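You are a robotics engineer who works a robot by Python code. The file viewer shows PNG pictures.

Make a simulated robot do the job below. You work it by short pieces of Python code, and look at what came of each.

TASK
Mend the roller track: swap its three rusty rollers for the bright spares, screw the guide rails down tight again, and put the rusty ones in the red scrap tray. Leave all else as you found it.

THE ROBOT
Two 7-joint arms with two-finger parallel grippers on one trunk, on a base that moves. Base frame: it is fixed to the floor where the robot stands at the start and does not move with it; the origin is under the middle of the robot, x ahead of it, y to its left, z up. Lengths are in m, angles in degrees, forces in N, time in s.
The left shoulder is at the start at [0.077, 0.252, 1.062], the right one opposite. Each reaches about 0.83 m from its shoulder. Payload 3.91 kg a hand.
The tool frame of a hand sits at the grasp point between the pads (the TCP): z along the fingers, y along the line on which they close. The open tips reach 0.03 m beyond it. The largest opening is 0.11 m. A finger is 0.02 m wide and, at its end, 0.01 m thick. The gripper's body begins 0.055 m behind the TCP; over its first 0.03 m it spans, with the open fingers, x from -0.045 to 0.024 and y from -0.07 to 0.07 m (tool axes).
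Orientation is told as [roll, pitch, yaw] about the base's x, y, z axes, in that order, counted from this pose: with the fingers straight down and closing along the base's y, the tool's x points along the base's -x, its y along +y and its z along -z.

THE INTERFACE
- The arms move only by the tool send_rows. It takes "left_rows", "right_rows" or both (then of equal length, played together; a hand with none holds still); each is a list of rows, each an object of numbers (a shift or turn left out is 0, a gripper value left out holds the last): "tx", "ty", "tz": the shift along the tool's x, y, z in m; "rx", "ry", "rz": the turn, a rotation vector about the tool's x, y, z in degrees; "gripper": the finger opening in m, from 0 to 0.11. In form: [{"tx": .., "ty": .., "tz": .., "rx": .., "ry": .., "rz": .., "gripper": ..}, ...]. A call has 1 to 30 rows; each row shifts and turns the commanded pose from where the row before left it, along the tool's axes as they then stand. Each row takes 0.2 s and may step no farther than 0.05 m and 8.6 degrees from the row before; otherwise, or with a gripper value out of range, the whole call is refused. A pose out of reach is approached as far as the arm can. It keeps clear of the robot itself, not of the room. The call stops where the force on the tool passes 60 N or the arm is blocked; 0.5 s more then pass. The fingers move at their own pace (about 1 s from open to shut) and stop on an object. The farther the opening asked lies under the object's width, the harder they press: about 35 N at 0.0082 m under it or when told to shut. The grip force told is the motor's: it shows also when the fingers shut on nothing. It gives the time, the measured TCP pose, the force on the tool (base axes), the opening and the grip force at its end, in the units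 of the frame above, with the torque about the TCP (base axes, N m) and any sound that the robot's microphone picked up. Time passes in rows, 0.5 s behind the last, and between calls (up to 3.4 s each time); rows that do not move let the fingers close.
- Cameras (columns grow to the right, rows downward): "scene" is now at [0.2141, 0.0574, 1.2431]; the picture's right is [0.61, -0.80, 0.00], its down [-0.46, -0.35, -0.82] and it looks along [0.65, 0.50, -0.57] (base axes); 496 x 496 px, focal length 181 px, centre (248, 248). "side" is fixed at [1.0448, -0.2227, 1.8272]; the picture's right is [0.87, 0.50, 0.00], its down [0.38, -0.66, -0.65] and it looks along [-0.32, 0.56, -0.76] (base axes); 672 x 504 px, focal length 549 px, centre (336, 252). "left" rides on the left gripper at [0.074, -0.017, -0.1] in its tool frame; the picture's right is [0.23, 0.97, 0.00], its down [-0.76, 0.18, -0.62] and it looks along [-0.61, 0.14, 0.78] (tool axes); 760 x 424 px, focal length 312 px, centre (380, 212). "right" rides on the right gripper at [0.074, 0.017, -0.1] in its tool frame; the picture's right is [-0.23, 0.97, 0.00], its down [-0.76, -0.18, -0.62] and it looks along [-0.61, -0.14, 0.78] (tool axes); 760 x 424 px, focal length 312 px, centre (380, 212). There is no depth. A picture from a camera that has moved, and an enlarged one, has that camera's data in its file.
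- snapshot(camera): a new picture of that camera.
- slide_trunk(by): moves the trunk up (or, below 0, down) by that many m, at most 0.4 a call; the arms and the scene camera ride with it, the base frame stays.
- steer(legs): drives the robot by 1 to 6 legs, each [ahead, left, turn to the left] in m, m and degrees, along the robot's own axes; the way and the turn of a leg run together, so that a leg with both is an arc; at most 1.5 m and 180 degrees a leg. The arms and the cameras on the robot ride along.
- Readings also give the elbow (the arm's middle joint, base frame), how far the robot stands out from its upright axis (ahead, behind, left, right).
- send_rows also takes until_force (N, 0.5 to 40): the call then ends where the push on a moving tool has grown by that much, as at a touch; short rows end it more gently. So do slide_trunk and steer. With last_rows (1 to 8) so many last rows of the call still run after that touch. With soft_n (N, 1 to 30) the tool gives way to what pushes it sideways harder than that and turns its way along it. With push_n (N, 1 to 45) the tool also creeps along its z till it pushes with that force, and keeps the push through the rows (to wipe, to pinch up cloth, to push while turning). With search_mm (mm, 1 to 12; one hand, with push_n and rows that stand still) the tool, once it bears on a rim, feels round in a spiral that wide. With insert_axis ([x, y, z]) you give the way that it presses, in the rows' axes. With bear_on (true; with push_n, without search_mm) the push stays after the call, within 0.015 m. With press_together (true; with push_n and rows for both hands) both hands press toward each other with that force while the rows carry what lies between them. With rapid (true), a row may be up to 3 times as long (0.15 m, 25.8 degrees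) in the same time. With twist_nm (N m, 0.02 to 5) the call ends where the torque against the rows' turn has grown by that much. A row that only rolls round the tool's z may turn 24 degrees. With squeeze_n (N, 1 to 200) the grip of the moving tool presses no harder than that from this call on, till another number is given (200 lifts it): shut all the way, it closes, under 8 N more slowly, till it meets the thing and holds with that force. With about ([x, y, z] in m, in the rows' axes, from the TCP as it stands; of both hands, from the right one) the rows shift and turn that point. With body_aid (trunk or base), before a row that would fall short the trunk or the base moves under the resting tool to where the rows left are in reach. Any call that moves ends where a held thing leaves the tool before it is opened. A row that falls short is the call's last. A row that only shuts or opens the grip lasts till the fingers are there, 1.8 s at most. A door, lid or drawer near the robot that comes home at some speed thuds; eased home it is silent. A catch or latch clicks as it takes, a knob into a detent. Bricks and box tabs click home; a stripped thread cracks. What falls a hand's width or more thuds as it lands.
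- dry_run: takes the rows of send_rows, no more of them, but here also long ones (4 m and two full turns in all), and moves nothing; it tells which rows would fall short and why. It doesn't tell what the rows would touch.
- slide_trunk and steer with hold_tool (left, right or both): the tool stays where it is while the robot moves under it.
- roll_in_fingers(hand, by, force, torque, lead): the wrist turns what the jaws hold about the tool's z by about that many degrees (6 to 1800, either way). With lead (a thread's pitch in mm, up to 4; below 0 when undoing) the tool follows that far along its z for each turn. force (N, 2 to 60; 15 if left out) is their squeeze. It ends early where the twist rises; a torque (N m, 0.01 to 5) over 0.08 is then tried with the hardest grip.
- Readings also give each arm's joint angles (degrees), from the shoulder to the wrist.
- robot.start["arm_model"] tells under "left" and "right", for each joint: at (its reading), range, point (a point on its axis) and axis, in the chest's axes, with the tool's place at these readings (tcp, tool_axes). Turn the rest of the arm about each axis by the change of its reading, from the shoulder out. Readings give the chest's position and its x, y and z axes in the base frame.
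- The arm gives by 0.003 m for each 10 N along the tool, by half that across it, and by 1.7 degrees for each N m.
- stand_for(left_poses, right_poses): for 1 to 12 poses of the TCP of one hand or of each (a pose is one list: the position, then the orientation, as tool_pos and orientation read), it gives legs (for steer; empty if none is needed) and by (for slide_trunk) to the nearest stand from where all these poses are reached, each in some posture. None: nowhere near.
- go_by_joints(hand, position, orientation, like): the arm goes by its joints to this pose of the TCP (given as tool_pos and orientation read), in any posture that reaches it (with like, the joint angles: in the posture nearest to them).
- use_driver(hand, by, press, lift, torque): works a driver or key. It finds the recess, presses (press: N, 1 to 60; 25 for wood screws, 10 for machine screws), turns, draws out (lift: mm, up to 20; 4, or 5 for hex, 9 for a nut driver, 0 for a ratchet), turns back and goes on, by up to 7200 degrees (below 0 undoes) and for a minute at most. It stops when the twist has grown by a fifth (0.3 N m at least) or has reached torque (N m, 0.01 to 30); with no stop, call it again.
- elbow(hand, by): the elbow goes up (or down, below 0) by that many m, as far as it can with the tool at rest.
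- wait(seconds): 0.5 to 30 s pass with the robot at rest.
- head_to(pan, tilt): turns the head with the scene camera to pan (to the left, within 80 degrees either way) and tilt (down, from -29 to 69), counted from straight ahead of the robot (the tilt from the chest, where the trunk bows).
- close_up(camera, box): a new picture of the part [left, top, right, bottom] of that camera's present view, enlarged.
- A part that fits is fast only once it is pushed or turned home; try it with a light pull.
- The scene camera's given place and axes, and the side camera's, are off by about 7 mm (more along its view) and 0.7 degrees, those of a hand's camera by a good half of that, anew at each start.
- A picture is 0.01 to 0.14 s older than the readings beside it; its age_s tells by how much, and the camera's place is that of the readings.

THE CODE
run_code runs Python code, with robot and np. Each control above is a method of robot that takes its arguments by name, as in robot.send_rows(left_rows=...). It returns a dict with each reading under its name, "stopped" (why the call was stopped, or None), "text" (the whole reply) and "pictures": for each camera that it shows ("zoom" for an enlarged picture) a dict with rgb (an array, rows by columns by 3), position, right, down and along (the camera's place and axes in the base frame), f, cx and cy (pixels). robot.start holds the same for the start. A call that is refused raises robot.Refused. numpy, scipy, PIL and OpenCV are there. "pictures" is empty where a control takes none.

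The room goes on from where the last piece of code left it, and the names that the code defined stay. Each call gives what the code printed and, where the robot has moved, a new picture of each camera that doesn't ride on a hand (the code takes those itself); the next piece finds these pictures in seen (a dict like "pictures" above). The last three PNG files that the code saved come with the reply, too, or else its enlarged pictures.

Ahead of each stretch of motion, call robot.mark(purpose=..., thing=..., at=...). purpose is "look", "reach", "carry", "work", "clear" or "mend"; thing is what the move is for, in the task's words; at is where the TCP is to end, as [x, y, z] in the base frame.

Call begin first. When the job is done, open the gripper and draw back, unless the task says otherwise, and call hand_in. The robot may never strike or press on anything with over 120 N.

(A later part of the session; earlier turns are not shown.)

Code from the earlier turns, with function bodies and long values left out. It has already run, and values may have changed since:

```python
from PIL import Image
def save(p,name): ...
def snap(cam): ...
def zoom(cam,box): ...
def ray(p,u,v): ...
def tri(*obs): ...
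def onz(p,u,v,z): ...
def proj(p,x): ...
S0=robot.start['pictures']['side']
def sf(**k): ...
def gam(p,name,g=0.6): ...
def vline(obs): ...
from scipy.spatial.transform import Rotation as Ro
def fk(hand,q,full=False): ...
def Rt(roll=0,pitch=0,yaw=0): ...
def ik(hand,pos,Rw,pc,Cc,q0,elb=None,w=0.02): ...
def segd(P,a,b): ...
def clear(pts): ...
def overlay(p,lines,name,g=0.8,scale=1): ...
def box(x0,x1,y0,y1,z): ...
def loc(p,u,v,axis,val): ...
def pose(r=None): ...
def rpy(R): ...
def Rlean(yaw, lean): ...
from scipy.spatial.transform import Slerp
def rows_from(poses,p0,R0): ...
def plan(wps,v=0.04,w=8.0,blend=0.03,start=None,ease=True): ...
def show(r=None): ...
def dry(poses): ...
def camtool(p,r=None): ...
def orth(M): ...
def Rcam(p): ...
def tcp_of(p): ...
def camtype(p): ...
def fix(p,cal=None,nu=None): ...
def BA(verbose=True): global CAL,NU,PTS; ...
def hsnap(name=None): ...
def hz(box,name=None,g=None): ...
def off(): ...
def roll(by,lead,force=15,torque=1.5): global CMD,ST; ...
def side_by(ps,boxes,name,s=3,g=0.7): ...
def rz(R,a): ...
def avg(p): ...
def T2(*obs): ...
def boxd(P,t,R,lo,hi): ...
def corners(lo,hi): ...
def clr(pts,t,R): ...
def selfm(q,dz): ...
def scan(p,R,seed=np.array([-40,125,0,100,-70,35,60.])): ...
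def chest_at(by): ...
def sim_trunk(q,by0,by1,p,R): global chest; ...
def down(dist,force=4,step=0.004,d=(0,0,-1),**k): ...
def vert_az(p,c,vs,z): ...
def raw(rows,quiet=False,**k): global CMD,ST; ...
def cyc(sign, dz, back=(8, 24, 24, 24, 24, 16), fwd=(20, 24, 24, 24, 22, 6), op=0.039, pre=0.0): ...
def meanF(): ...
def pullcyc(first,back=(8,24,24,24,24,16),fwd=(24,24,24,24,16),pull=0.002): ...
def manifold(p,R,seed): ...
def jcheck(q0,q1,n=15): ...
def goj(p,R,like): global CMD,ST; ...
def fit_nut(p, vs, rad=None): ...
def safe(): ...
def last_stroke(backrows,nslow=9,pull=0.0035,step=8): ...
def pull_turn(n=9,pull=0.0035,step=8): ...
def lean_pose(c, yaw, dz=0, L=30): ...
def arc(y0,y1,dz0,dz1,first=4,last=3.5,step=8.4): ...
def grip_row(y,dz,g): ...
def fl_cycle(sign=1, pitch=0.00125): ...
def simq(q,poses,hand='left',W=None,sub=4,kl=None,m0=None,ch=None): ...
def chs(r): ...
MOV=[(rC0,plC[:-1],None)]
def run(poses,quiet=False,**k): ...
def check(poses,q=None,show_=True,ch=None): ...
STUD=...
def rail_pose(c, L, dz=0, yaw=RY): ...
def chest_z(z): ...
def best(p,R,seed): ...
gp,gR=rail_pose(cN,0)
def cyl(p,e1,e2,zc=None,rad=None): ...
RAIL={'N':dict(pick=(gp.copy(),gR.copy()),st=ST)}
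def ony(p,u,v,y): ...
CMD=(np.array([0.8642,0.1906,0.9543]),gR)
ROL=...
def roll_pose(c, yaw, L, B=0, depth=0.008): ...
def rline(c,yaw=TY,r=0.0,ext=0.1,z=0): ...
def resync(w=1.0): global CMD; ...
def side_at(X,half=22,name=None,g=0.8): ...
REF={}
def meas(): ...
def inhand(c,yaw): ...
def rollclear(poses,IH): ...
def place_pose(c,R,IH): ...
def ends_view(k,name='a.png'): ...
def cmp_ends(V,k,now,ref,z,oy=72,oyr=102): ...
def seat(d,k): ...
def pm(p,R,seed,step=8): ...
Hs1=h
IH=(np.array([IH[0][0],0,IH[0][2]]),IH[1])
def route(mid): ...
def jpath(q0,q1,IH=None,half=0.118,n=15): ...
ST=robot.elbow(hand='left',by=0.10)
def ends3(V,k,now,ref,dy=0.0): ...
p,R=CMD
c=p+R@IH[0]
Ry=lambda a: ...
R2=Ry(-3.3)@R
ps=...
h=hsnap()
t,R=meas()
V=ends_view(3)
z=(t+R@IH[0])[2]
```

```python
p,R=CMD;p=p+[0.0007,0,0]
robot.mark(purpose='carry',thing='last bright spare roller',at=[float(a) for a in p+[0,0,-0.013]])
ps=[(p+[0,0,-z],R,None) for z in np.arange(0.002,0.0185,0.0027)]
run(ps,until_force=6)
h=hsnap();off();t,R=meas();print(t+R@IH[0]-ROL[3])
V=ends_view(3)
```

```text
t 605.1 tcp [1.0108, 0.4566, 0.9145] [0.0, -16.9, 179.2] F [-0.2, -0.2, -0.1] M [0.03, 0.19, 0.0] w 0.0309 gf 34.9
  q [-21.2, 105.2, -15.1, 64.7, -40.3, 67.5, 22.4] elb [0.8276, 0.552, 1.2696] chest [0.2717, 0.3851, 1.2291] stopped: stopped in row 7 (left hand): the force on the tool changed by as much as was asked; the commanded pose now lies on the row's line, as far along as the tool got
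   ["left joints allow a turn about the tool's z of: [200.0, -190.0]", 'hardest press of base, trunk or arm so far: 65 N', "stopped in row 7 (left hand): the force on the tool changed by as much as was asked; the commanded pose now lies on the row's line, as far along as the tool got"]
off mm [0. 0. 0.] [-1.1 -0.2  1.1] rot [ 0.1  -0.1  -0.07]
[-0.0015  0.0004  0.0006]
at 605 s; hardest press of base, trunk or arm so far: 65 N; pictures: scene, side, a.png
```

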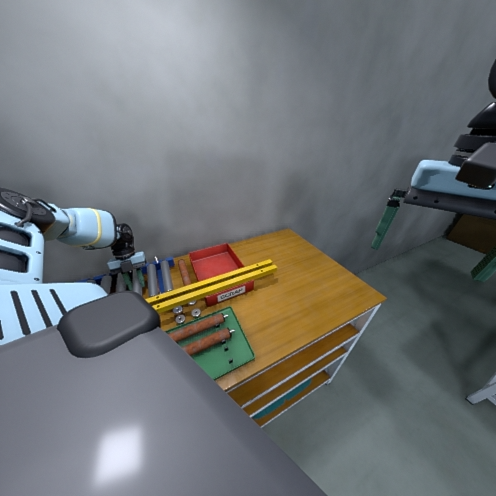

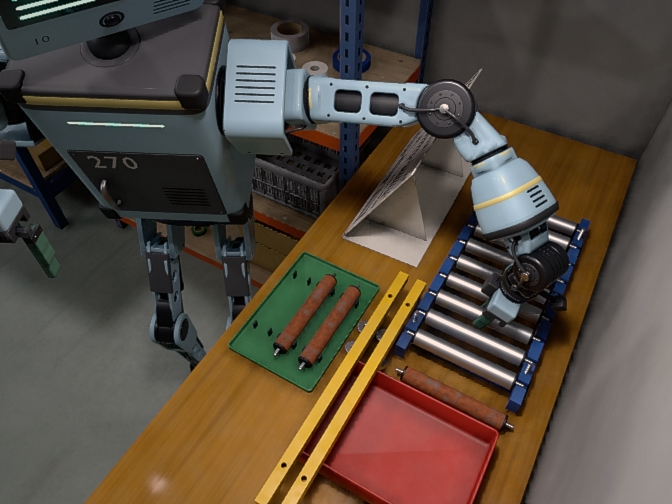

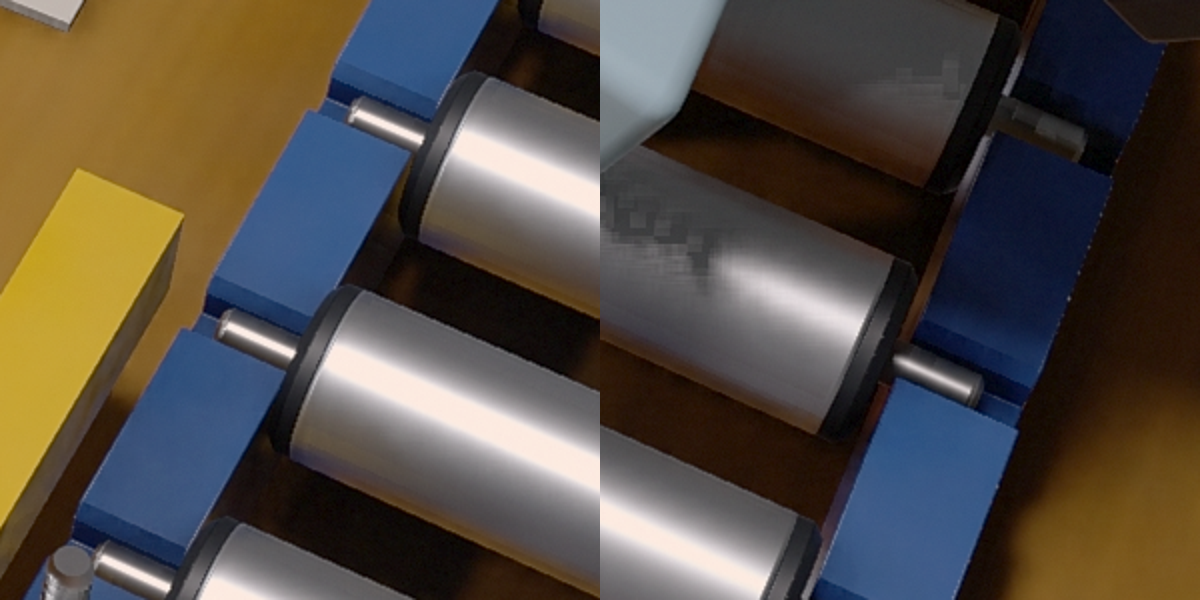

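```python
resync()
for k in RAIL:
    for a,b in RAIL[k].items():
        if a in('park','pick'): print(k,a,b[0].round(4),np.round(rpy(b[1]),2))
        else: print(k,a,type(b), (len(b) if hasattr(b,'__len__') else ''))
for i,m in enumerate(MOV):
    print(i,m[0]['clock'],np.round(m[0]['left_joint angles']),m[0]['chest position'][2],len(m[1]),m[1][-1][0].round(3),np.round(rpy(m[1][-1][1])),np.round(m[2])) if i>len(MOV)-48 else None
```

```text
N pick [0.8936 0.5677 0.943 ] [ 0.    0.   89.08]
N st <class 'dict'> 31
N lift <class 'tuple'> 3
N park [0.8247 0.1922 0.951 ] [ 0.    0.   89.08]
F pick [1.1226 0.5648 0.9428] [ 0.    0.   89.08]
F st <class 'dict'> 31
F lift <class 'tuple'> 2
F park [0.8642 0.1906 0.9543] [ 0.    0.   89.08]
Traceback (most recent call last):
  File "code158", line 8, in <module>
    print(i,m[0]['clock'],np.round(m[0]['left_joint angles']),m[0]['chest position'][2],len(m[1]),m[1][-1][0].round(3),np.round(rpy(m[1][-1][1])),np.round(m[2])) if i>len(MOV)-48 else None
                                                                                                                                                  ~~~~~~~~^^^^^^
TypeError: loop of ufunc does not support argument 0 of type NoneType which has no callable rint method
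at 605 s; hardest press of base, trunk or arm so far: 65 N; pictures: none, as the robot has not moved
```

```python
for i,m in enumerate(MOV):
    if i>len(MOV)-48 and m[2] is not None: print(i,m[0]['clock'],np.round(m[0]['left_joint angles']),m[0]['chest position'][2],len(m[1]),m[1][-1][0].round(3),np.round(rpy(m[1][-1][1])),np.round(m[2]))
for k in 'NF':
    s=RAIL[k]['st'];print(k,s['left_tool_pos'],s['left_orientation'],s['left_joint angles'],s['left_width'],s['chest position'])
    print([type(x) for x in RAIL[k]['lift']], RAIL[k]['lift'][0] if not isinstance(RAIL[k]['lift'][0],dict) else '')
```

```text
1 478.3 [  19.   89.  -21.  134. -138.   83.  108.] 1.1908 5 [0.836 0.282 1.01 ] [  0.  30. 170.] [  30.  104.  -17.  139. -117.   81.  107.]
2 481.7 [  -5.  128.   -9.  134. -122.   56.  137.] 1.1912 5 [0.85  0.28  0.896] [  0.  30. 180.] [ -20.  124.   -2.  130. -130.   58.  143.]
3 484.6 [ -24.  124.   -0.  128. -132.   58.  144.] 1.1976 7 [0.9  0.33 1.01] [  0.  18. 165.] [ 21. 133. -34. 125. -88.  36.  79.]
4 487.7 [ 26. 119. -32. 123. -95.  54.  78.] 1.227 12 [0.898 0.568 1.004] [ 0.  0. 89.] [ 57. 132. -82. 114. -69.  51. -51.]
5 492.2 [ 28. 136. -76. 113. -41.  33. -70.] 1.2267 6 [0.894 0.568 0.943] [ 0.  0. 89.] [ 23. 128. -78. 112. -44.  24. -67.]
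6 493.7 [ 23. 128. -78. 112. -44.  24. -67.] 1.2267 4 [0.894 0.568 0.943] [ 0.  0. 89.] [ 23. 128. -78. 112. -44.  24. -67.]
7 494.9 [ 23. 128. -78. 112. -44.  24. -67.] 1.2267 11 [0.894 0.568 0.987] [ 0.  0. 89.] [ 27. 135. -77. 114. -42.  30. -69.]
8 497.5 [ 27. 135. -77. 114. -42.  30. -69.] 1.2267 10 [0.895 0.33  0.99 ] [ 0.  0. 89.] [ -6. 136. -28. 111. -45.  34. -33.]
9 500.0 [ -6. 136. -28. 111. -45.  34. -33.] 1.228 8 [0.825 0.19  0.958] [ 0.  0. 89.] [-30. 132.  10. 107. -66.  43.   1.]
10 503.4 [-31. 133.  10. 106. -67.  42.   1.] 1.2284 8 [0.9  0.27 1.07] [ 0.  0. 89.] [  2. 121.  -6. 104. -63.  64. -17.]
11 508.0 [-20. 114. -46.  47.  -7.  63. -96.] 1.2295 6 [1.123 0.565 0.943] [ 0.  0. 89.] [-43. 107. -22.  36.  -9.  63. -96.]
12 509.5 [-43. 107. -22.  36.  -9.  63. -96.] 1.2295 4 [1.123 0.565 0.943] [ 0.  0. 89.] [-43. 107. -22.  36.  -9.  63. -96.]
13 510.7 [-43. 107. -22.  36.  -9.  63. -96.] 1.2295 11 [1.123 0.565 0.987] [ 0.  0. 89.] [-27. 110. -36.  40. -10.  65. -95.]
14 513.3 [-27. 110. -36.  40. -10.  65. -95.] 1.2295 17 [0.865 0.19  0.99 ] [ 0.  0. 89.] [-25. 141.  -1. 100. -46.  41. -18.]
15 517.2 [-25. 141.  -1. 100. -46.  41. -18.] 1.2277 4 [0.865 0.19  0.958] [ 0.  0. 89.] [-29. 136.   4.  99. -54.  41. -12.]
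16 519.7 [-34. 134.   8.  98. -58.  42. -10.] 1.2333 19 [1.01  0.731 0.987] [  0.   0. 179.] [ 39. 117. -96.  67. -23.  52. -15.]
17 524.1 [ 39. 117. -96.  67. -23.  52. -15.] 1.2321 6 [1.01  0.731 0.917] [  0.   0. 179.] [  42.  110. -102.   64.  -20.   47.  -17.]
18 525.8 [  42.  110. -102.   64.  -20.   47.  -17.] 1.2321 4 [1.01  0.731 0.917] [  0.   0. 179.] [  42.  110. -103.   64.  -20.   47.  -17.]
19 526.9 [  42.  110. -103.   64.  -20.   47.  -17.] 1.2321 6 [1.01  0.731 0.947] [  0.   0. 179.] [ 39. 114. -99.  66. -22.  49. -15.]
20 528.5 [ 39. 114. -99.  66. -22.  49. -15.] 1.2321 16 [1.015 0.276 0.965] [  0.   0. 179.] [-35. 128.  -4.  72. -35.  50.  41.]
21 532.2 [-35. 128.  -4.  72. -35.  50.  41.] 1.2316 5 [1.015 0.278 0.898] [  0.   0. 179.] [-48. 127.   2.  69. -33.  44.  40.]
22 535.1 [-50. 127.   2.  68. -33.  43.  40.] 1.231 19 [0.745 0.301 0.971] [ 4.  0. 89.] [-10. 132. -12. 133. -77.  34.  12.]
23 539.6 [-10. 132. -12. 133. -77.  34.  12.] 1.2317 6 [0.74  0.302 0.891] [ 4.  0. 89.] [-30. 131.  -6. 128. -94.  26.  27.]
24 541.1 [-30. 131.  -6. 128. -94.  26.  27.] 1.2317 4 [0.74  0.302 0.891] [ 4.  0. 89.] [-30. 131.  -6. 128. -94.  26.  27.]
25 542.3 [-30. 131.  -6. 128. -94.  26.  27.] 1.2316 4 [0.74  0.302 0.911] [ 4.  0. 89.] [-26. 132.  -8. 129. -90.  27.  24.]
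26 543.6 [-26. 132.  -8. 129. -90.  27.  24.] 1.2341 22 [1.009 0.731 0.939] [  0.   0. 179.] [  44.  113. -101.   66.  -26.   48.  -14.]
27 551.6 [  45.  110. -104.   64.  -24.   47.  -15.] 1.2313 10 [1.007 0.566 0.952] [  0.   0. 179.] [ 19. 117. -67.  84. -38.  42.  15.]
28 554.7 [ 19. 117. -67.  84. -38.  42.  15.] 1.2314 4 [1.007 0.566 0.917] [  0.   0. 179.] [ 17. 113. -66.  83. -40.  39.  16.]
29 555.9 [ 17. 113. -66.  83. -40.  39.  16.] 1.2314 4 [1.007 0.566 0.917] [  0.   0. 179.] [ 18. 112. -67.  82. -39.  39.  15.]
30 557.0 [ 18. 112. -67.  82. -39.  39.  15.] 1.2314 5 [1.007 0.566 0.942] [  0.   0. 179.] [ 19. 116. -67.  84. -38.  41.  15.]
31 558.5 [ 19. 116. -67.  84. -38.  41.  15.] 1.2314 17 [0.739 0.303 0.961] [ 4.  0. 89.] [-13. 131. -12. 132. -80.  33.  15.]
32 562.4 [-13. 131. -12. 132. -80.  33.  15.] 1.2324 5 [0.739 0.303 0.903] [ 4.  0. 89.] [-27. 132.  -7. 129. -92.  26.  26.]
33 565.4 [-30. 131.  -6. 128. -96.  26.  29.] 1.2314 9 [0.685 0.294 0.932] [  6. -20.  87.] [-37. 134.  16. 128. -74.  54.  24.]
34 567.8 [-37. 134.  16. 128. -74.  54.  24.] 1.2312 4 [0.681 0.294 0.892] [  6. -20.  87.] [-45. 136.  16. 125. -77.  49.  27.]
35 568.9 [-45. 136.  16. 125. -77.  49.  27.] 1.2312 4 [0.681 0.294 0.892] [  6. -20.  87.] [-45. 136.  17. 125. -78.  49.  27.]
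36 570.1 [-45. 136.  17. 125. -78.  49.  27.] 1.2312 4 [0.681 0.294 0.912] [  6. -20.  87.] [-43. 134.  17. 126. -76.  52.  26.]
37 571.4 [-43. 134.  17. 126. -76.  52.  26.] 1.233 19 [1.017 0.566 0.94 ] [  0. -20. 179.] [ 13. 101. -50.  57. -42.  77.  11.]
38 577.4 [ 12. 100. -48.  55. -44.  78.  11.] 1.2342 4 [1.027 0.564 0.966] [ -0. -20. 179.] [ 13. 100. -46.  54. -45.  81.  11.]
39 580.3 [-15. 109. -42.  55. -19.  74.   0.] 1.2292 5 [1.027 0.456 0.954] [  0. -20. 179.] [-31. 114. -20.  56. -20.  74.  11.]
40 581.7 [-31. 114. -20.  56. -20.  74.  11.] 1.2291 6 [1.013 0.457 0.915] [  0. -20. 179.] [-35. 112. -16.  59. -21.  68.  12.]
41 583.5 [-35. 112. -16.  59. -21.  68.  12.] 1.2291 21 [0.68  0.296 0.904] [  6. -20.  87.] [-42. 132.  18. 126. -78.  53.  27.]
42 590.7 [-46. 134.  18. 125. -80.  51.  28.] 1.2293 7 [0.623 0.288 0.92 ] [  5. -20.  87.] [-48. 136.  29. 133. -82.  56.  42.]
43 592.5 [-48. 136.  29. 133. -82.  56.  42.] 1.2314 6 [0.62  0.3   0.891] [  5. -20.  87.] [-53. 137.  27. 132. -88.  52.  45.]
44 594.3 [-53. 137.  27. 132. -88.  52.  45.] 1.2314 13 [0.89  0.365 1.   ] [  2. -21. 140.] [ 13. 100. -16.  98. -70.  88.  28.]
45 598.8 [ -6. 123. -20.  98. -46.  67.  14.] 1.2292 8 [1.013 0.456 0.936] [  0. -20. 179.] [-25. 106. -11.  60. -38.  74.  20.]
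N [0.8941, 0.5672, 0.9416] [-0.1, 0.3, 88.9] [23.1, 128.3, -77.5, 112.5, -44.4, 23.7, -66.7] 0.0195 [0.2738, 0.3824, 1.2267]
[<class 'numpy.ndarray'>, <class 'dict'>, <class 'dict'>] [0.8937 0.5677 0.987 ]
F [1.1223, 0.5651, 0.943] [-0.1, -0.1, 89.2] [-43.3, 107.3, -21.7, 36.1, -9.0, 63.1, -96.1] 0.0194 [0.2716, 0.3856, 1.2295]
[<class 'numpy.ndarray'>, <class 'dict'>] [1.1226 0.5647 0.9868]
at 605 s; hardest press of base, trunk or arm so far: 65 N; pictures: none, as the robot has not moved
```

```python
p,R=CMD
pk,Rk=RAIL['F']['park']
sl=Slerp([0,1],Ro.from_matrix([R,Rk]))
pl=plan([(p-R[:,2]*0.05,R,0.042),(np.array([0.96,0.35,1.005]),sl(0.45).as_matrix(),0.042),(pk+[0.005,0.01,0.055],Rk,0.031),(pk+[0,0,0.024],Rk,0.031)],v=0.036,blend=0.025)
q=check(pl)
for P,R_,g in pl: print(P.round(3),(P+R_@[0,0,0.03]).round(3),g)
```

```text
n 16 clear [0.09  0.219 0.217 0.042] at [0 5 0 1] ens [0.09, 0.09, 0.079] err 0.0 q [-29. 131.  10.  99. -61.  49.  -8.] elb [0.808 0.425 1.361] margin J2 16
[1.015 0.456 0.93 ] [1.006 0.457 0.901] 0.042
[1.021 0.453 0.957] [1.012 0.453 0.929] 0.042
[1.014 0.438 0.97 ] [1.005 0.438 0.941] 0.042
[1.002 0.418 0.978] [0.994 0.419 0.949] 0.042
[0.99  0.399 0.986] [0.983 0.4   0.957] 0.042
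[0.978 0.379 0.994] [0.972 0.381 0.964] 0.042
[0.966 0.359 1.001] [0.96  0.361 0.971] 0.042
[0.953 0.338 1.005] [0.948 0.34  0.975] 0.031
[0.939 0.316 1.006] [0.935 0.317 0.976] 0.031
[0.925 0.293 1.007] [0.923 0.295 0.977] 0.031
[0.912 0.27  1.007] [0.91  0.272 0.977] 0.031
[0.898 0.248 1.008] [0.897 0.249 0.978] 0.031
[0.884 0.225 1.009] [0.883 0.226 0.979] 0.031
[0.871 0.204 1.007] [0.871 0.204 0.977] 0.031
[0.866 0.194 0.988] [0.866 0.194 0.958] 0.031
[0.864 0.191 0.978] [0.864 0.191 0.948] 0.031
at 605 s; hardest press of base, trunk or arm so far: 65 N; pictures: none, as the robot has not moved
```

```python
robot.mark(purpose='clear',thing='last bright spare roller',at=[float(a) for a in p-R[:,2]*0.05])
run([(p,R,0.042)],quiet=True)
robot.mark(purpose='reach',thing='far guide rail',at=[float(a) for a in pk])
run(pl);print(safe())
h=hsnap('a.png');off()
V=ends_view(3,'b.png')
```

```text
t 609.5 tcp [0.8633, 0.19, 0.9781] [-0.1, 0.0, 89.4] F [-0.4, -0.2, 0.2] M [-0.04, 0.03, -0.02] w 0.0307 gf 0.0
  q [-29.0, 130.7, 10.5, 99.4, -61.4, 48.6, -7.4] elb [0.8069, 0.4259, 1.3574] chest [0.2717, 0.3851, 1.2292] stopped: None
   ["left joints allow a turn about the tool's z of: [170.0, -190.0]", 'hardest press of base, trunk or arm so far: 65 N']
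[0.1744 0.3093 0.2289 0.2735]
off mm [-0.9 -0.6 -0.2] [-1.1 -1.3 -0.5] rot [-0.04 -0.1   0.32]
at 609 s; hardest press of base, trunk or arm so far: 65 N; pictures: scene, side, a.png, b.png
```

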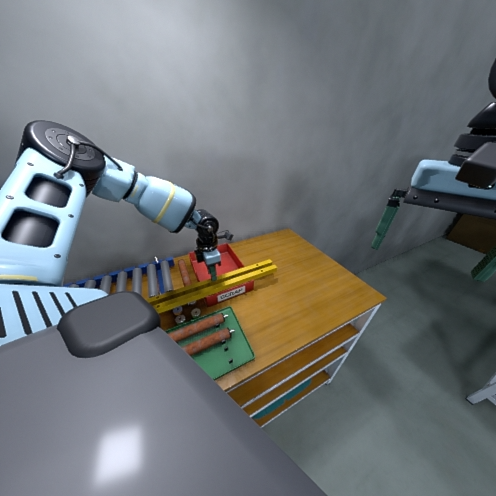

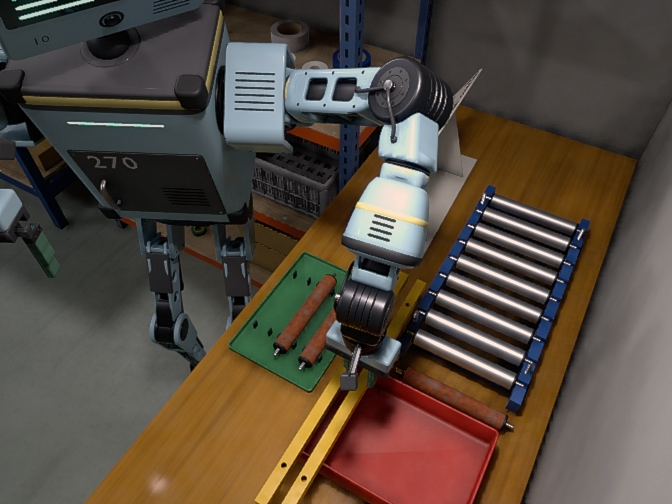

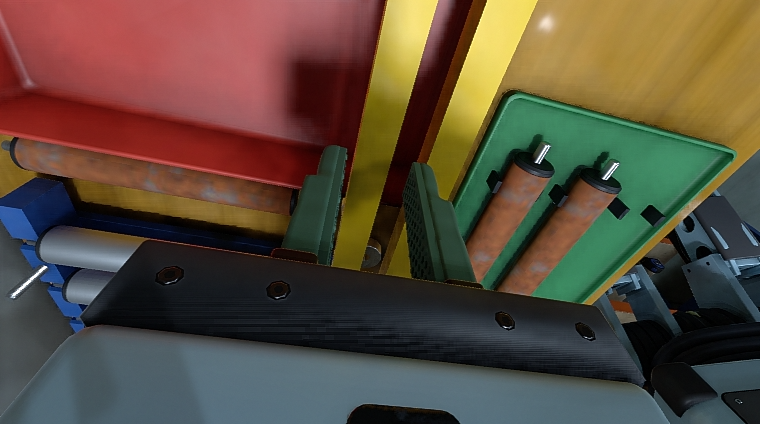

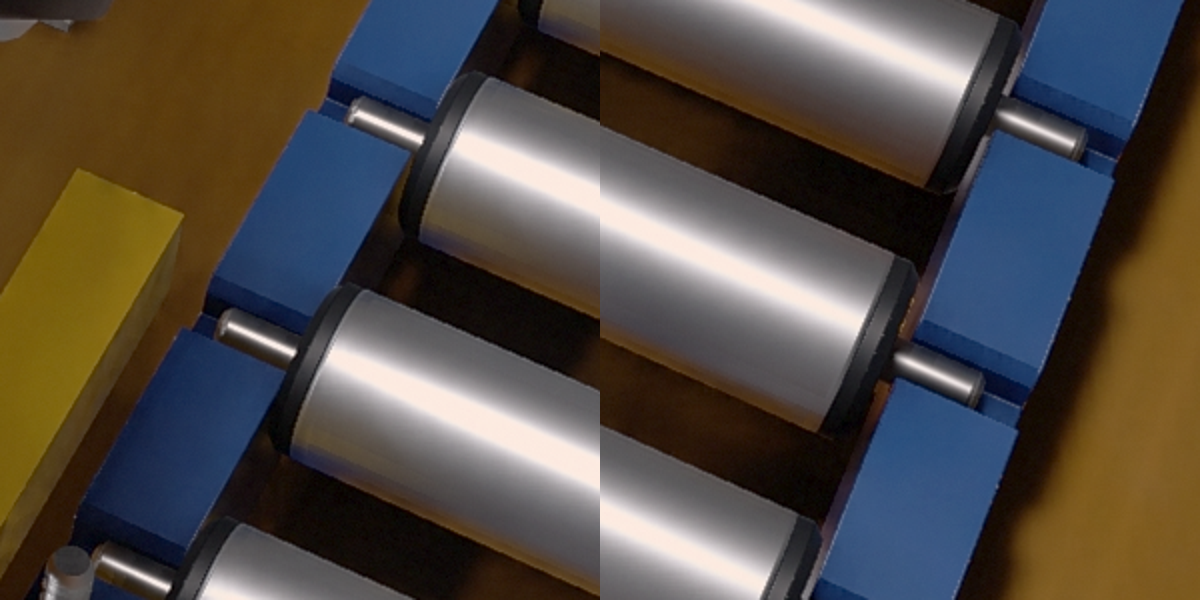

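```python
zt=0.9335
a,b=rline(np.array([pk[0],pk[1],zt]),89.08,ext=0.193)
Va,Vb=side_at(a,24),side_at(b,24)
overlay(fix(Va),[([a],'red')],'t1.png');overlay(fix(Vb),[([b],'red')],'t2.png')
im=Image.new('RGB',(1344,504));im.paste(Image.open('t1.png'),(0,0));im.paste(Image.open('t2.png'),(672,0));im.save('b.png')
c=np.array([pk[0],pk[1],zt])
overlay(fix(h),[(rline(c,89.08,r=0.01,ext=0.09),'cyan'),(rline(c,89.08,r=-0.01,ext=0.09),'cyan')],'a.png',scale=2)
Image.fromarray(RAIL['F']['lift'][1]['rgb']).save('c.png')
```

```text
at 609 s; hardest press of base, trunk or arm so far: 65 N; pictures: b.png, a.png, c.png
```

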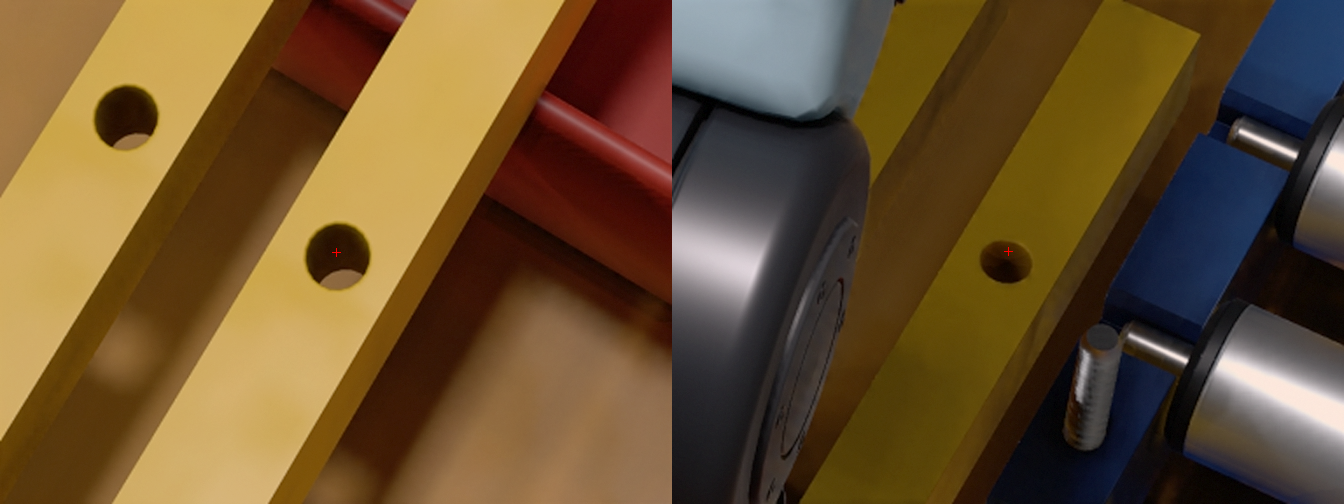

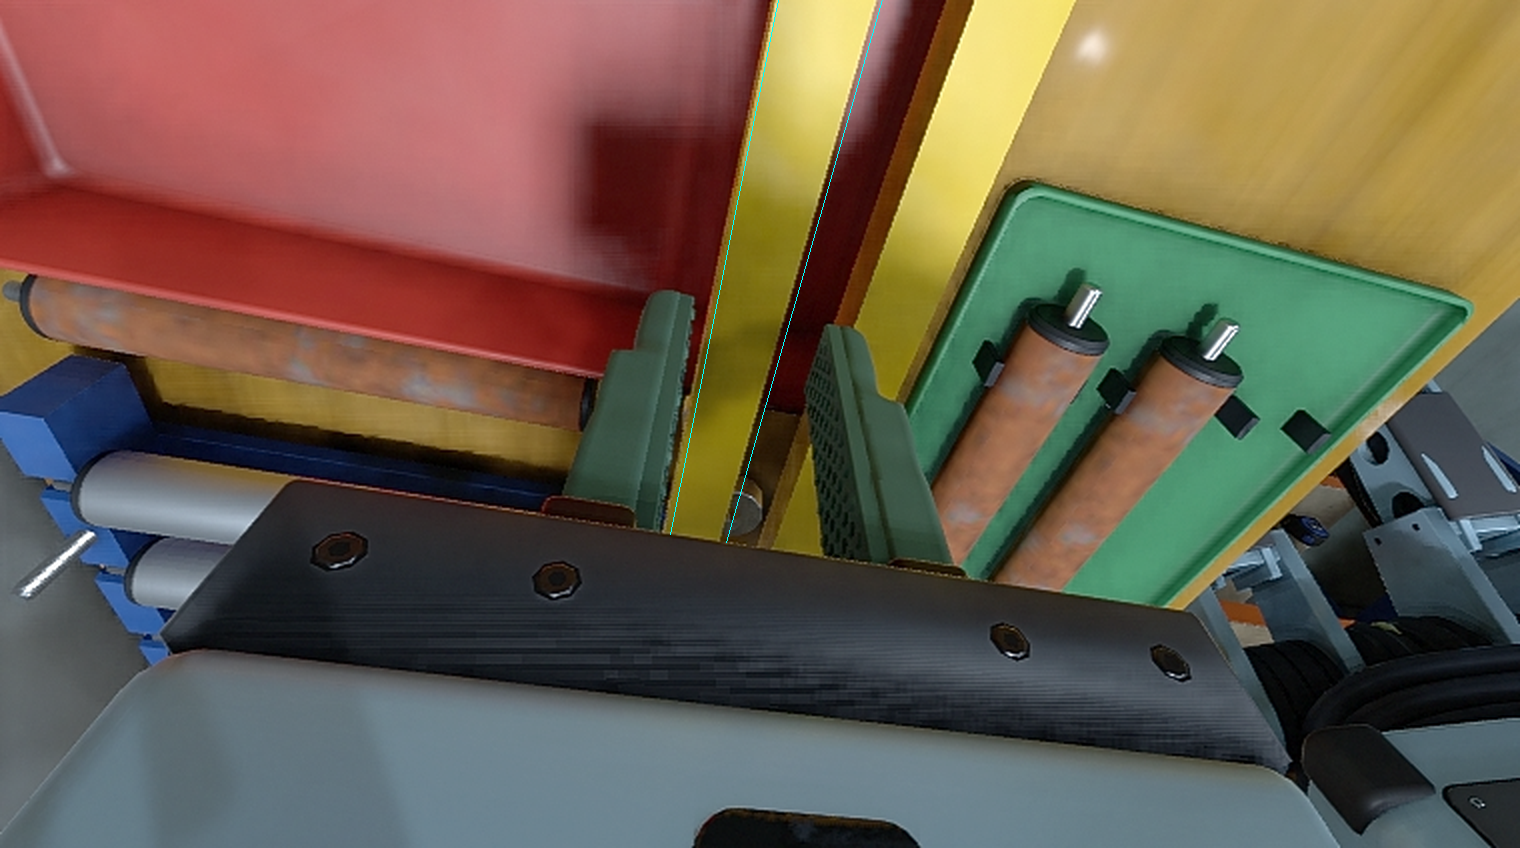

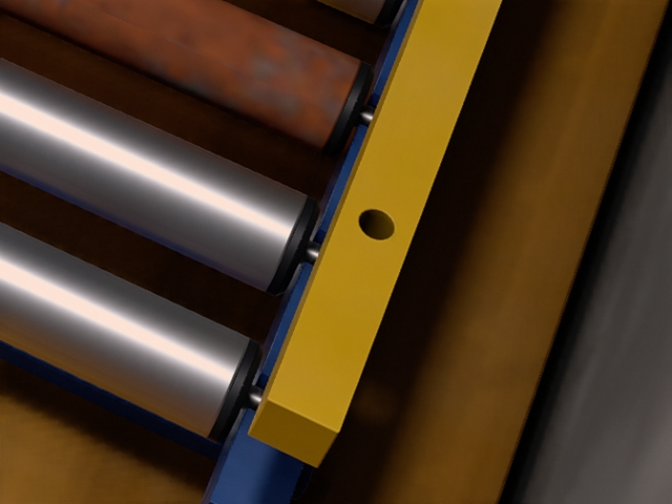

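```python
for z in (0.9335,0.931,0.929):
    A=onz(fix(Va),338,257,z);B=onz(fix(Vb),1006-672,262,z);print(z,A,B,np.linalg.norm(A-B),(A+B)/2,np.degrees(np.arctan2(*(B-A)[1::-1])))
print({k:np.round(v,4) for k,v in STUD.items()})
resync()
tg=pk+[0,0,-0.001]
pl=plan([(tg,Rk,None)],v=0.012)
run(pl+[(tg,Rk,0.0)])
h=hsnap('a.png');off();print(meas()[0],rpy(meas()[1]))
Va,Vb=side_at(a,24),side_at(b,24)
side_by([Va,Vb],[(0,0,672,504)]*2,'b.png',1,0.8)
```

```text
0.9335 [ 0.8617 -0.0028  0.9335] [0.8679 0.3813 0.9335] 0.3841615822760904 [0.8648 0.1892 0.9335] 89.084190461659
0.931 [ 0.8612 -0.0022  0.931 ] [0.8674 0.383  0.931 ] 0.38523359327032997 [0.8643 0.1904 0.931 ] 89.08419046165903
0.929 [ 0.8608 -0.0017  0.929 ] [0.867  0.3843 0.929 ] 0.3860912020657216 [0.8639 0.1913 0.929 ] 89.08419046165902
{'NR': array([0.8902, 0.3749]), 'NL': array([0.8967, 0.7605]), 'FR': array([1.1182, 0.3717]), 'FL': array([1.124 , 0.7578])}
t 611.0 tcp [0.8665, 0.1925, 0.9526] [-0.1, 0.0, 89.0] F [-0.2, 0.0, 0.6] M [-0.04, 0.02, 0.01] w 0.0193 gf 35.4
  q [-33.0, 130.5, 10.8, 98.2, -62.5, 45.7, -7.9] elb [0.8142, 0.4159, 1.3468] chest [0.2716, 0.3852, 1.2292] stopped: None
   ["left joints allow a turn about the tool's z of: [170.0, -200.0]", 'hardest press of base, trunk or arm so far: 65 N']
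off mm [ 2.3  1.9 -0.7] [ 2.3  2.1 -0.6] rot [-0.1  -0.09 -0.16]
[0.8665 0.1926 0.9527] [-0.0937  0.0486 88.9624]
at 611 s; hardest press of base, trunk or arm so far: 65 N; pictures: scene, side, a.png, b.png
```

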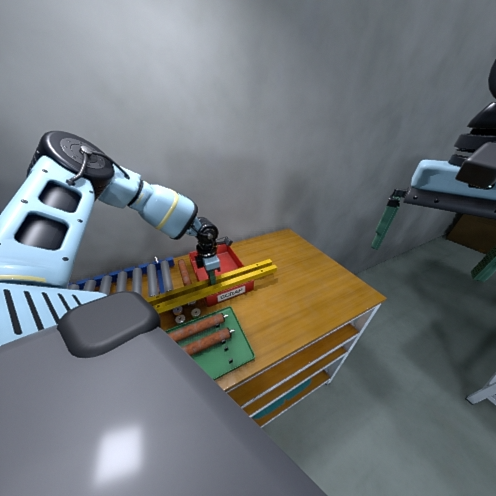

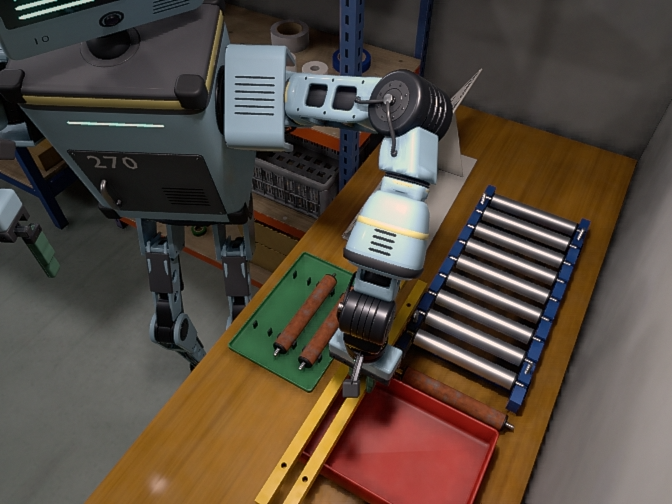

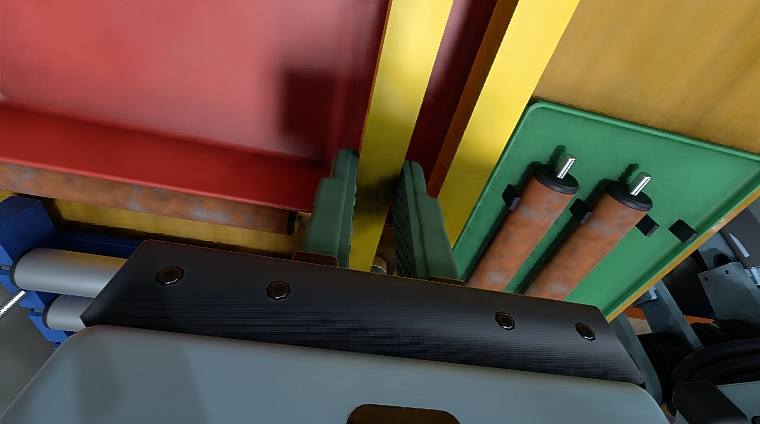

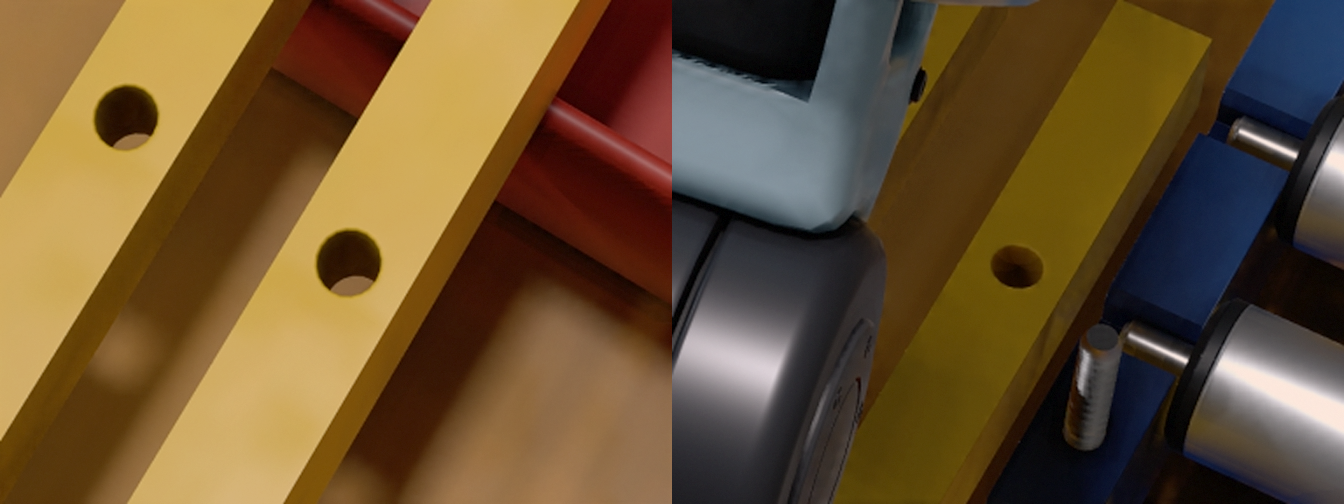

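```python
zt=0.9293
A=onz(fix(Va),349,262,zt);B=onz(fix(Vb),1017-672,266,zt);print(A,B,np.linalg.norm(A-B))
resync()
IHr=inhand((A+B)/2,np.degrees(np.arctan2(*(B-A)[1::-1])));print(IHr)
p,R=CMD
cF_=np.array([*((STUD['FR']+STUD['FL'])/2),0.922]);yF=np.degrees(np.arctan2(*(STUD['FL']-STUD['FR'])[::-1]));print(cF_,yF,RAIL['F']['pick'][0])
pF=np.array([1.1226,0.5648,0.922])-gR@IHr[0];print(pF)
hov=pF+[0,0,0.042]
pl=plan([(p+[0,0,0.045],gR,None),(hov+[0,0,0.012],gR,None),(hov,gR,None)],v=0.036)
check(pl)
o=simq(ST['left_joint angles'],pl)
for (qq,pts,e),P in zip(o,pl): print(qq.round(),pts[3].round(3),P[0].round(3),clr(pts,P[0],P[1]).round(3))
for i in (7,9,11):
    for dz in (0.02,0.04,0.06):
        q1,e=selfm(o[i][0],dz);print(i,dz,q1.round(),end=' ');check(pl[i+1:]+plan([(pF,gR,None)],start=(hov,gR)),q1)
```

```text
[ 0.8627 -0.0016  0.9293] [0.8692 0.3843 0.9293] 0.3859594009529169
(array([0.0013, 0.0005, 0.0234]), array([-1.    ,  0.0012, -0.0008]))
[1.1211 0.5647 0.922 ] 89.13936667266844 [1.1226 0.5647 0.9428]
[1.1232 0.5661 0.9454]
n 16 clear [0.051 0.2   0.2   0.013] at [15  8 11 15] ens [0.051, 0.048, 0.048] err 0.0 q [ 12.  92. -17.  38. -72.  79. -80.] elb [0.82  0.594 1.227] margin J2 17
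[-30. 130.  11.  99. -62.  48.  -8.] [0.81  0.424 1.355] [0.866 0.193 0.968] [0.171 0.308 0.229 0.27 ]
[-25. 129.   9. 100. -61.  51. -10.] [0.808 0.442 1.365] [0.871 0.2   0.995] [0.173 0.3   0.229 0.265]
[-20. 125.   5. 100. -63.  53. -13.] [0.812 0.471 1.361] [0.891 0.228 0.998] [0.164 0.277 0.229 0.246]
[-15. 121.   0.  99. -65.  55. -17.] [0.814 0.498 1.354] [0.911 0.257 0.998] [0.152 0.257 0.226 0.226]
[ -9. 117.  -5.  98. -66.  57. -21.] [0.814 0.523 1.347] [0.931 0.286 0.998] [0.136 0.241 0.222 0.206]
[ -3. 115. -12.  96. -66.  58. -26.] [0.813 0.545 1.34 ] [0.95  0.315 0.998] [0.124 0.226 0.217 0.186]
[  3. 113. -19.  93. -66.  59. -31.] [0.81  0.562 1.336] [0.97  0.344 0.998] [0.116 0.212 0.213 0.166]
[  8. 112. -25.  90. -64.  60. -37.] [0.807 0.575 1.333] [0.99  0.372 0.998] [0.113 0.203 0.208 0.147]
[ 12. 112. -31.  86. -62.  60. -44.] [0.805 0.584 1.33 ] [1.01  0.401 0.999] [0.111 0.2   0.205 0.127]
[ 15. 111. -35.  81. -60.  61. -50.] [0.804 0.591 1.325] [1.03  0.43  0.999] [0.111 0.204 0.203 0.107]
[ 17. 109. -39.  75. -58.  62. -56.] [0.805 0.596 1.317] [1.049 0.459 0.999] [0.112 0.212 0.201 0.087]
[ 19. 108. -41.  68. -57.  65. -63.] [0.807 0.6   1.306] [1.069 0.488 0.999] [0.112 0.227 0.2   0.067]
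[ 19. 105. -41.  60. -56.  68. -69.] [0.81  0.601 1.291] [1.089 0.517 0.999] [0.107 0.245 0.2   0.047]
[ 17. 100. -36.  49. -58.  72. -76.] [0.815 0.599 1.267] [1.109 0.545 0.999] [0.087 0.264 0.201 0.028]
[ 13.  95. -22.  39. -68.  78. -80.] [0.819 0.595 1.238] [1.123 0.565 0.998] [0.061 0.277 0.204 0.014]
[ 12.  92. -17.  38. -72.  79. -80.] [0.82  0.594 1.227] [1.123 0.566 0.987] [0.051 0.279 0.204 0.013]
7 0.02 [  3. 117. -26.  90. -57.  55. -40.] n 11 clear [0.049 0.2   0.203 0.013] at [10  0  4  7] ens [0.049, 0.049, 0.013] err 0.0 q [-40.  97.  10.  35. -48.  69. -86.] elb [0.828 0.571 1.225] margin J1 26
7 0.04 [ -2. 122. -28.  90. -49.  50. -45.] n 11 clear [0.052 0.2   0.206 0.013] at [10  0  4  7] ens [0.052, 0.052, 0.049] err 0.0 q [-39.  98.   6.  35. -45.  69. -86.] elb [0.829 0.568 1.228] margin J1 27
7 0.06 [ -9. 129. -31.  90. -34.  44. -54.] n 11 clear [0.058 0.2   0.212 0.013] at [10  0  5  7] ens [0.058, 0.056, 0.052] err 0.0 q [-39. 101.  -4.  35. -35.  67. -89.] elb [0.831 0.559 1.234] margin J2 21
9 0.02 [  7. 115. -35.  81. -52.  56. -54.] n 9 clear [0.05  0.212 0.204 0.013] at [8 0 2 5] ens [0.05, 0.05, 0.013] err 0.0 q [-40.  97.   9.  35. -47.  69. -86.] elb [0.828 0.57  1.226] margin J1 26
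9 0.04 [ -1. 121. -36.  81. -40.  51. -60.] n 9 clear [0.055 0.212 0.209 0.013] at [8 0 3 5] ens [0.055, 0.055, 0.05] err 0.0 q [-38.  99.   1.  35. -40.  68. -88.] elb [0.83  0.564 1.231] margin J1 28
9 0.06 [-12. 129. -39.  81. -20.  45. -73.] n 9 clear [0.063 0.212 0.217 0.013] at [8 0 4 5] ens [0.063, 0.062, 0.055] err 0.0 q [-41. 104. -13.  35. -21.  65. -93.] elb [0.833 0.547 1.24 ] margin J2 22
11 0.02 [  8. 112. -39.  68. -46.  60. -67.] n 7 clear [0.052 0.245 0.206 0.013] at [6 0 0 3] ens [0.052, 0.052, 0.013] err 0.0 q [-39.  98.   6.  35. -45.  69. -86.] elb [0.829 0.568 1.227] margin J1 27
11 0.04 [ -4. 118. -41.  68. -31.  55. -75.] n 7 clear [0.059 0.245 0.213 0.013] at [6 0 1 3] ens [0.059, 0.059, 0.052] err 0.0 q [-39. 101.  -6.  35. -32.  66. -90.] elb [0.831 0.557 1.236] margin J1 27
11 0.06 [-19. 126. -46.  68.  -4.  51. -90.] n 7 clear [0.067 0.245 0.221 0.013] at [6 0 3 3] ens [0.067, 0.067, 0.067] err 0.0 q [-46. 108. -23.  35.  -5.  64. -98.] elb [0.836 0.53  1.244] margin J1 20
at 611 s; hardest press of base, trunk or arm so far: 65 N; pictures: none, as the robot has not moved
```

```python
robot.mark(purpose='carry',thing='far guide rail',at=[float(a) for a in pF])
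mid=np.array([1.075,0.497,0.999])
pl=[(p+[0,0,0.004],R,None)]+plan([(p+[0,0,0.046],gR,None),(mid,gR,None)],v=0.036,start=(p+[0,0,0.004],R))
check(pl);run(pl);print(safe())
ST=robot.elbow(hand='left',by=0.052);show();print(safe())
pl=plan([(hov+[0,0,0.008],gR,None),(hov,gR,None)],v=0.03)
q=check(pl+plan([(pF,gR,None)],start=(hov,gR)))
```

```text
n 14 clear [0.111 0.2   0.2   0.062] at [ 9  9 13 13] ens [0.111, 0.096, 0.096] err 0.0 q [ 19. 107. -41.  66. -56.  65. -65.] elb [0.807 0.601 1.303] margin J2 17
t 614.3 tcp [1.0731, 0.4953, 0.9988] [-0.1, 0.0, 89.0] F [0.3, -0.6, -2.1] M [-0.01, 0.01, -0.01] w 0.0193 gf 34.9
  q [20.0, 107.0, -42.1, 66.9, -56.8, 64.9, -64.5] elb [0.8071, 0.6038, 1.3023] chest [0.2719, 0.3853, 1.2294] stopped: None
   ["left joints allow a turn about the tool's z of: [110.0, -290.0]", 'hardest press of base, trunk or arm so far: 65 N']
[0.1114 0.2294 0.1991 0.0636]
t 615.9 tcp [1.0742, 0.496, 0.9992] [0.3, -0.1, 88.8] F [-0.1, 0.5, -1.6] M [0.02, 0.0, -0.03] w 0.0193 gf 35.2
  q [-10.6, 121.2, -43.6, 66.7, -18.0, 53.5, -83.0] elb [0.8115, 0.5234, 1.3519] chest [0.2729, 0.3839, 1.2286] stopped: None
   ['hardest press of base, trunk or arm so far: 65 N']
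[0.1394 0.2312 0.2236 0.0618]
n 8 clear [0.065 0.238 0.219 0.013] at [7 0 3 4] ens [0.065, 0.065, 0.055] err 0.0 q [-39. 105. -16.  36. -20.  64. -93.] elb [0.835 0.545 1.243] margin J1 27
at 616 s; hardest press of base, trunk or arm so far: 65 N; pictures: scene, side
```

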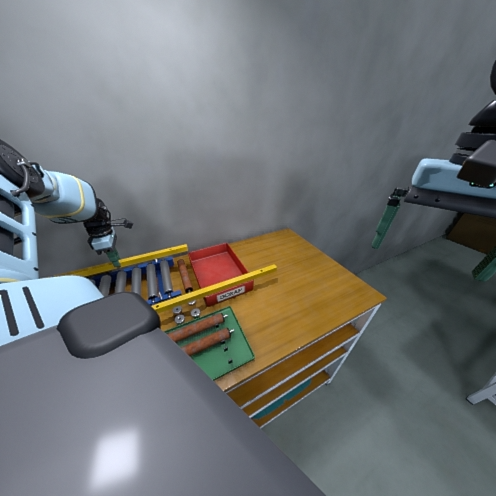

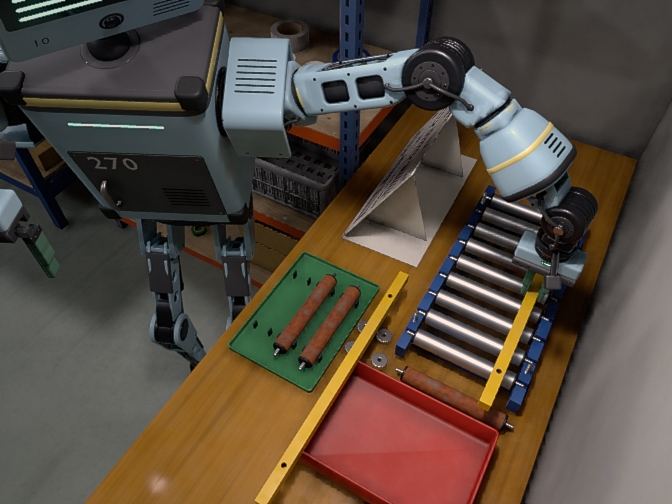

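```python
sFR=np.array([*STUD['FR'],0.932]);sNR=np.array([*STUD['NR'],0.932])
BX=lambda X,h=24:(lambda u,v:[u-h*4/3,v-h,u+h*4/3,v+h])(*proj(fix(S0),X))
bFR=BX(sFR+[0,0,0.012],30)
Z0=zoom('side',bFR)
hov=pF+[0,0,0.040]
pl=plan([(hov+[-0.003,-0.004,0.009],gR,None),(hov,gR,None)],v=0.03)
run(pl);print(safe())
h=hsnap();off();t,R=meas();print(t+R@IHr[0],R@IHr[1])
Z1=zoom('side',bFR)
hR=np.array([*STUD['FR'],(t+R@IHr[0])[2]]);print(proj(fix(Z1),hR),proj(fix(Z0),sFR))
overlay(fix(Z0),[([sFR],'red')],'t1.png');overlay(fix(Z1),[([hR],'red')],'t2.png')
im=Image.new('RGB',(1344,504));im.paste(Image.open('t1.png'),(0,0));im.paste(Image.open('t2.png'),(672,0));im.save('b.png')
Z2=side_at(np.array([*STUD['FL'],0.96]),50,'c.png',0.6)
```

```text
t 617.3 tcp [1.1235, 0.565, 0.9846] [0.3, -0.1, 88.8] F [0.1, -0.2, -2.5] M [-0.05, -0.01, 0.0] w 0.0194 gf 35.1
  q [-24.8, 107.0, -28.0, 37.9, -21.4, 67.5, -92.1] elb [0.8282, 0.5465, 1.2686] chest [0.2728, 0.3837, 1.2286] stopped: None
   ["left joints allow a turn about the tool's z of: [90.0, -280.0]", 'hardest press of base, trunk or arm so far: 65 N']
[0.0864 0.2797 0.2193 0.012 ]
off mm [ 0.3 -1.1 -0.8] [-0.4 -0.9  0.4] rot [ 0.1   0.3  -0.11]
[1.1224 0.5639 0.9618] [0.0183 0.9998 0.0026]
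[358.5799 210.3246] [320.5146 278.9535]
at 617 s; hardest press of base, trunk or arm so far: 65 N; pictures: scene, side, t2.png, b.png, c.png
```

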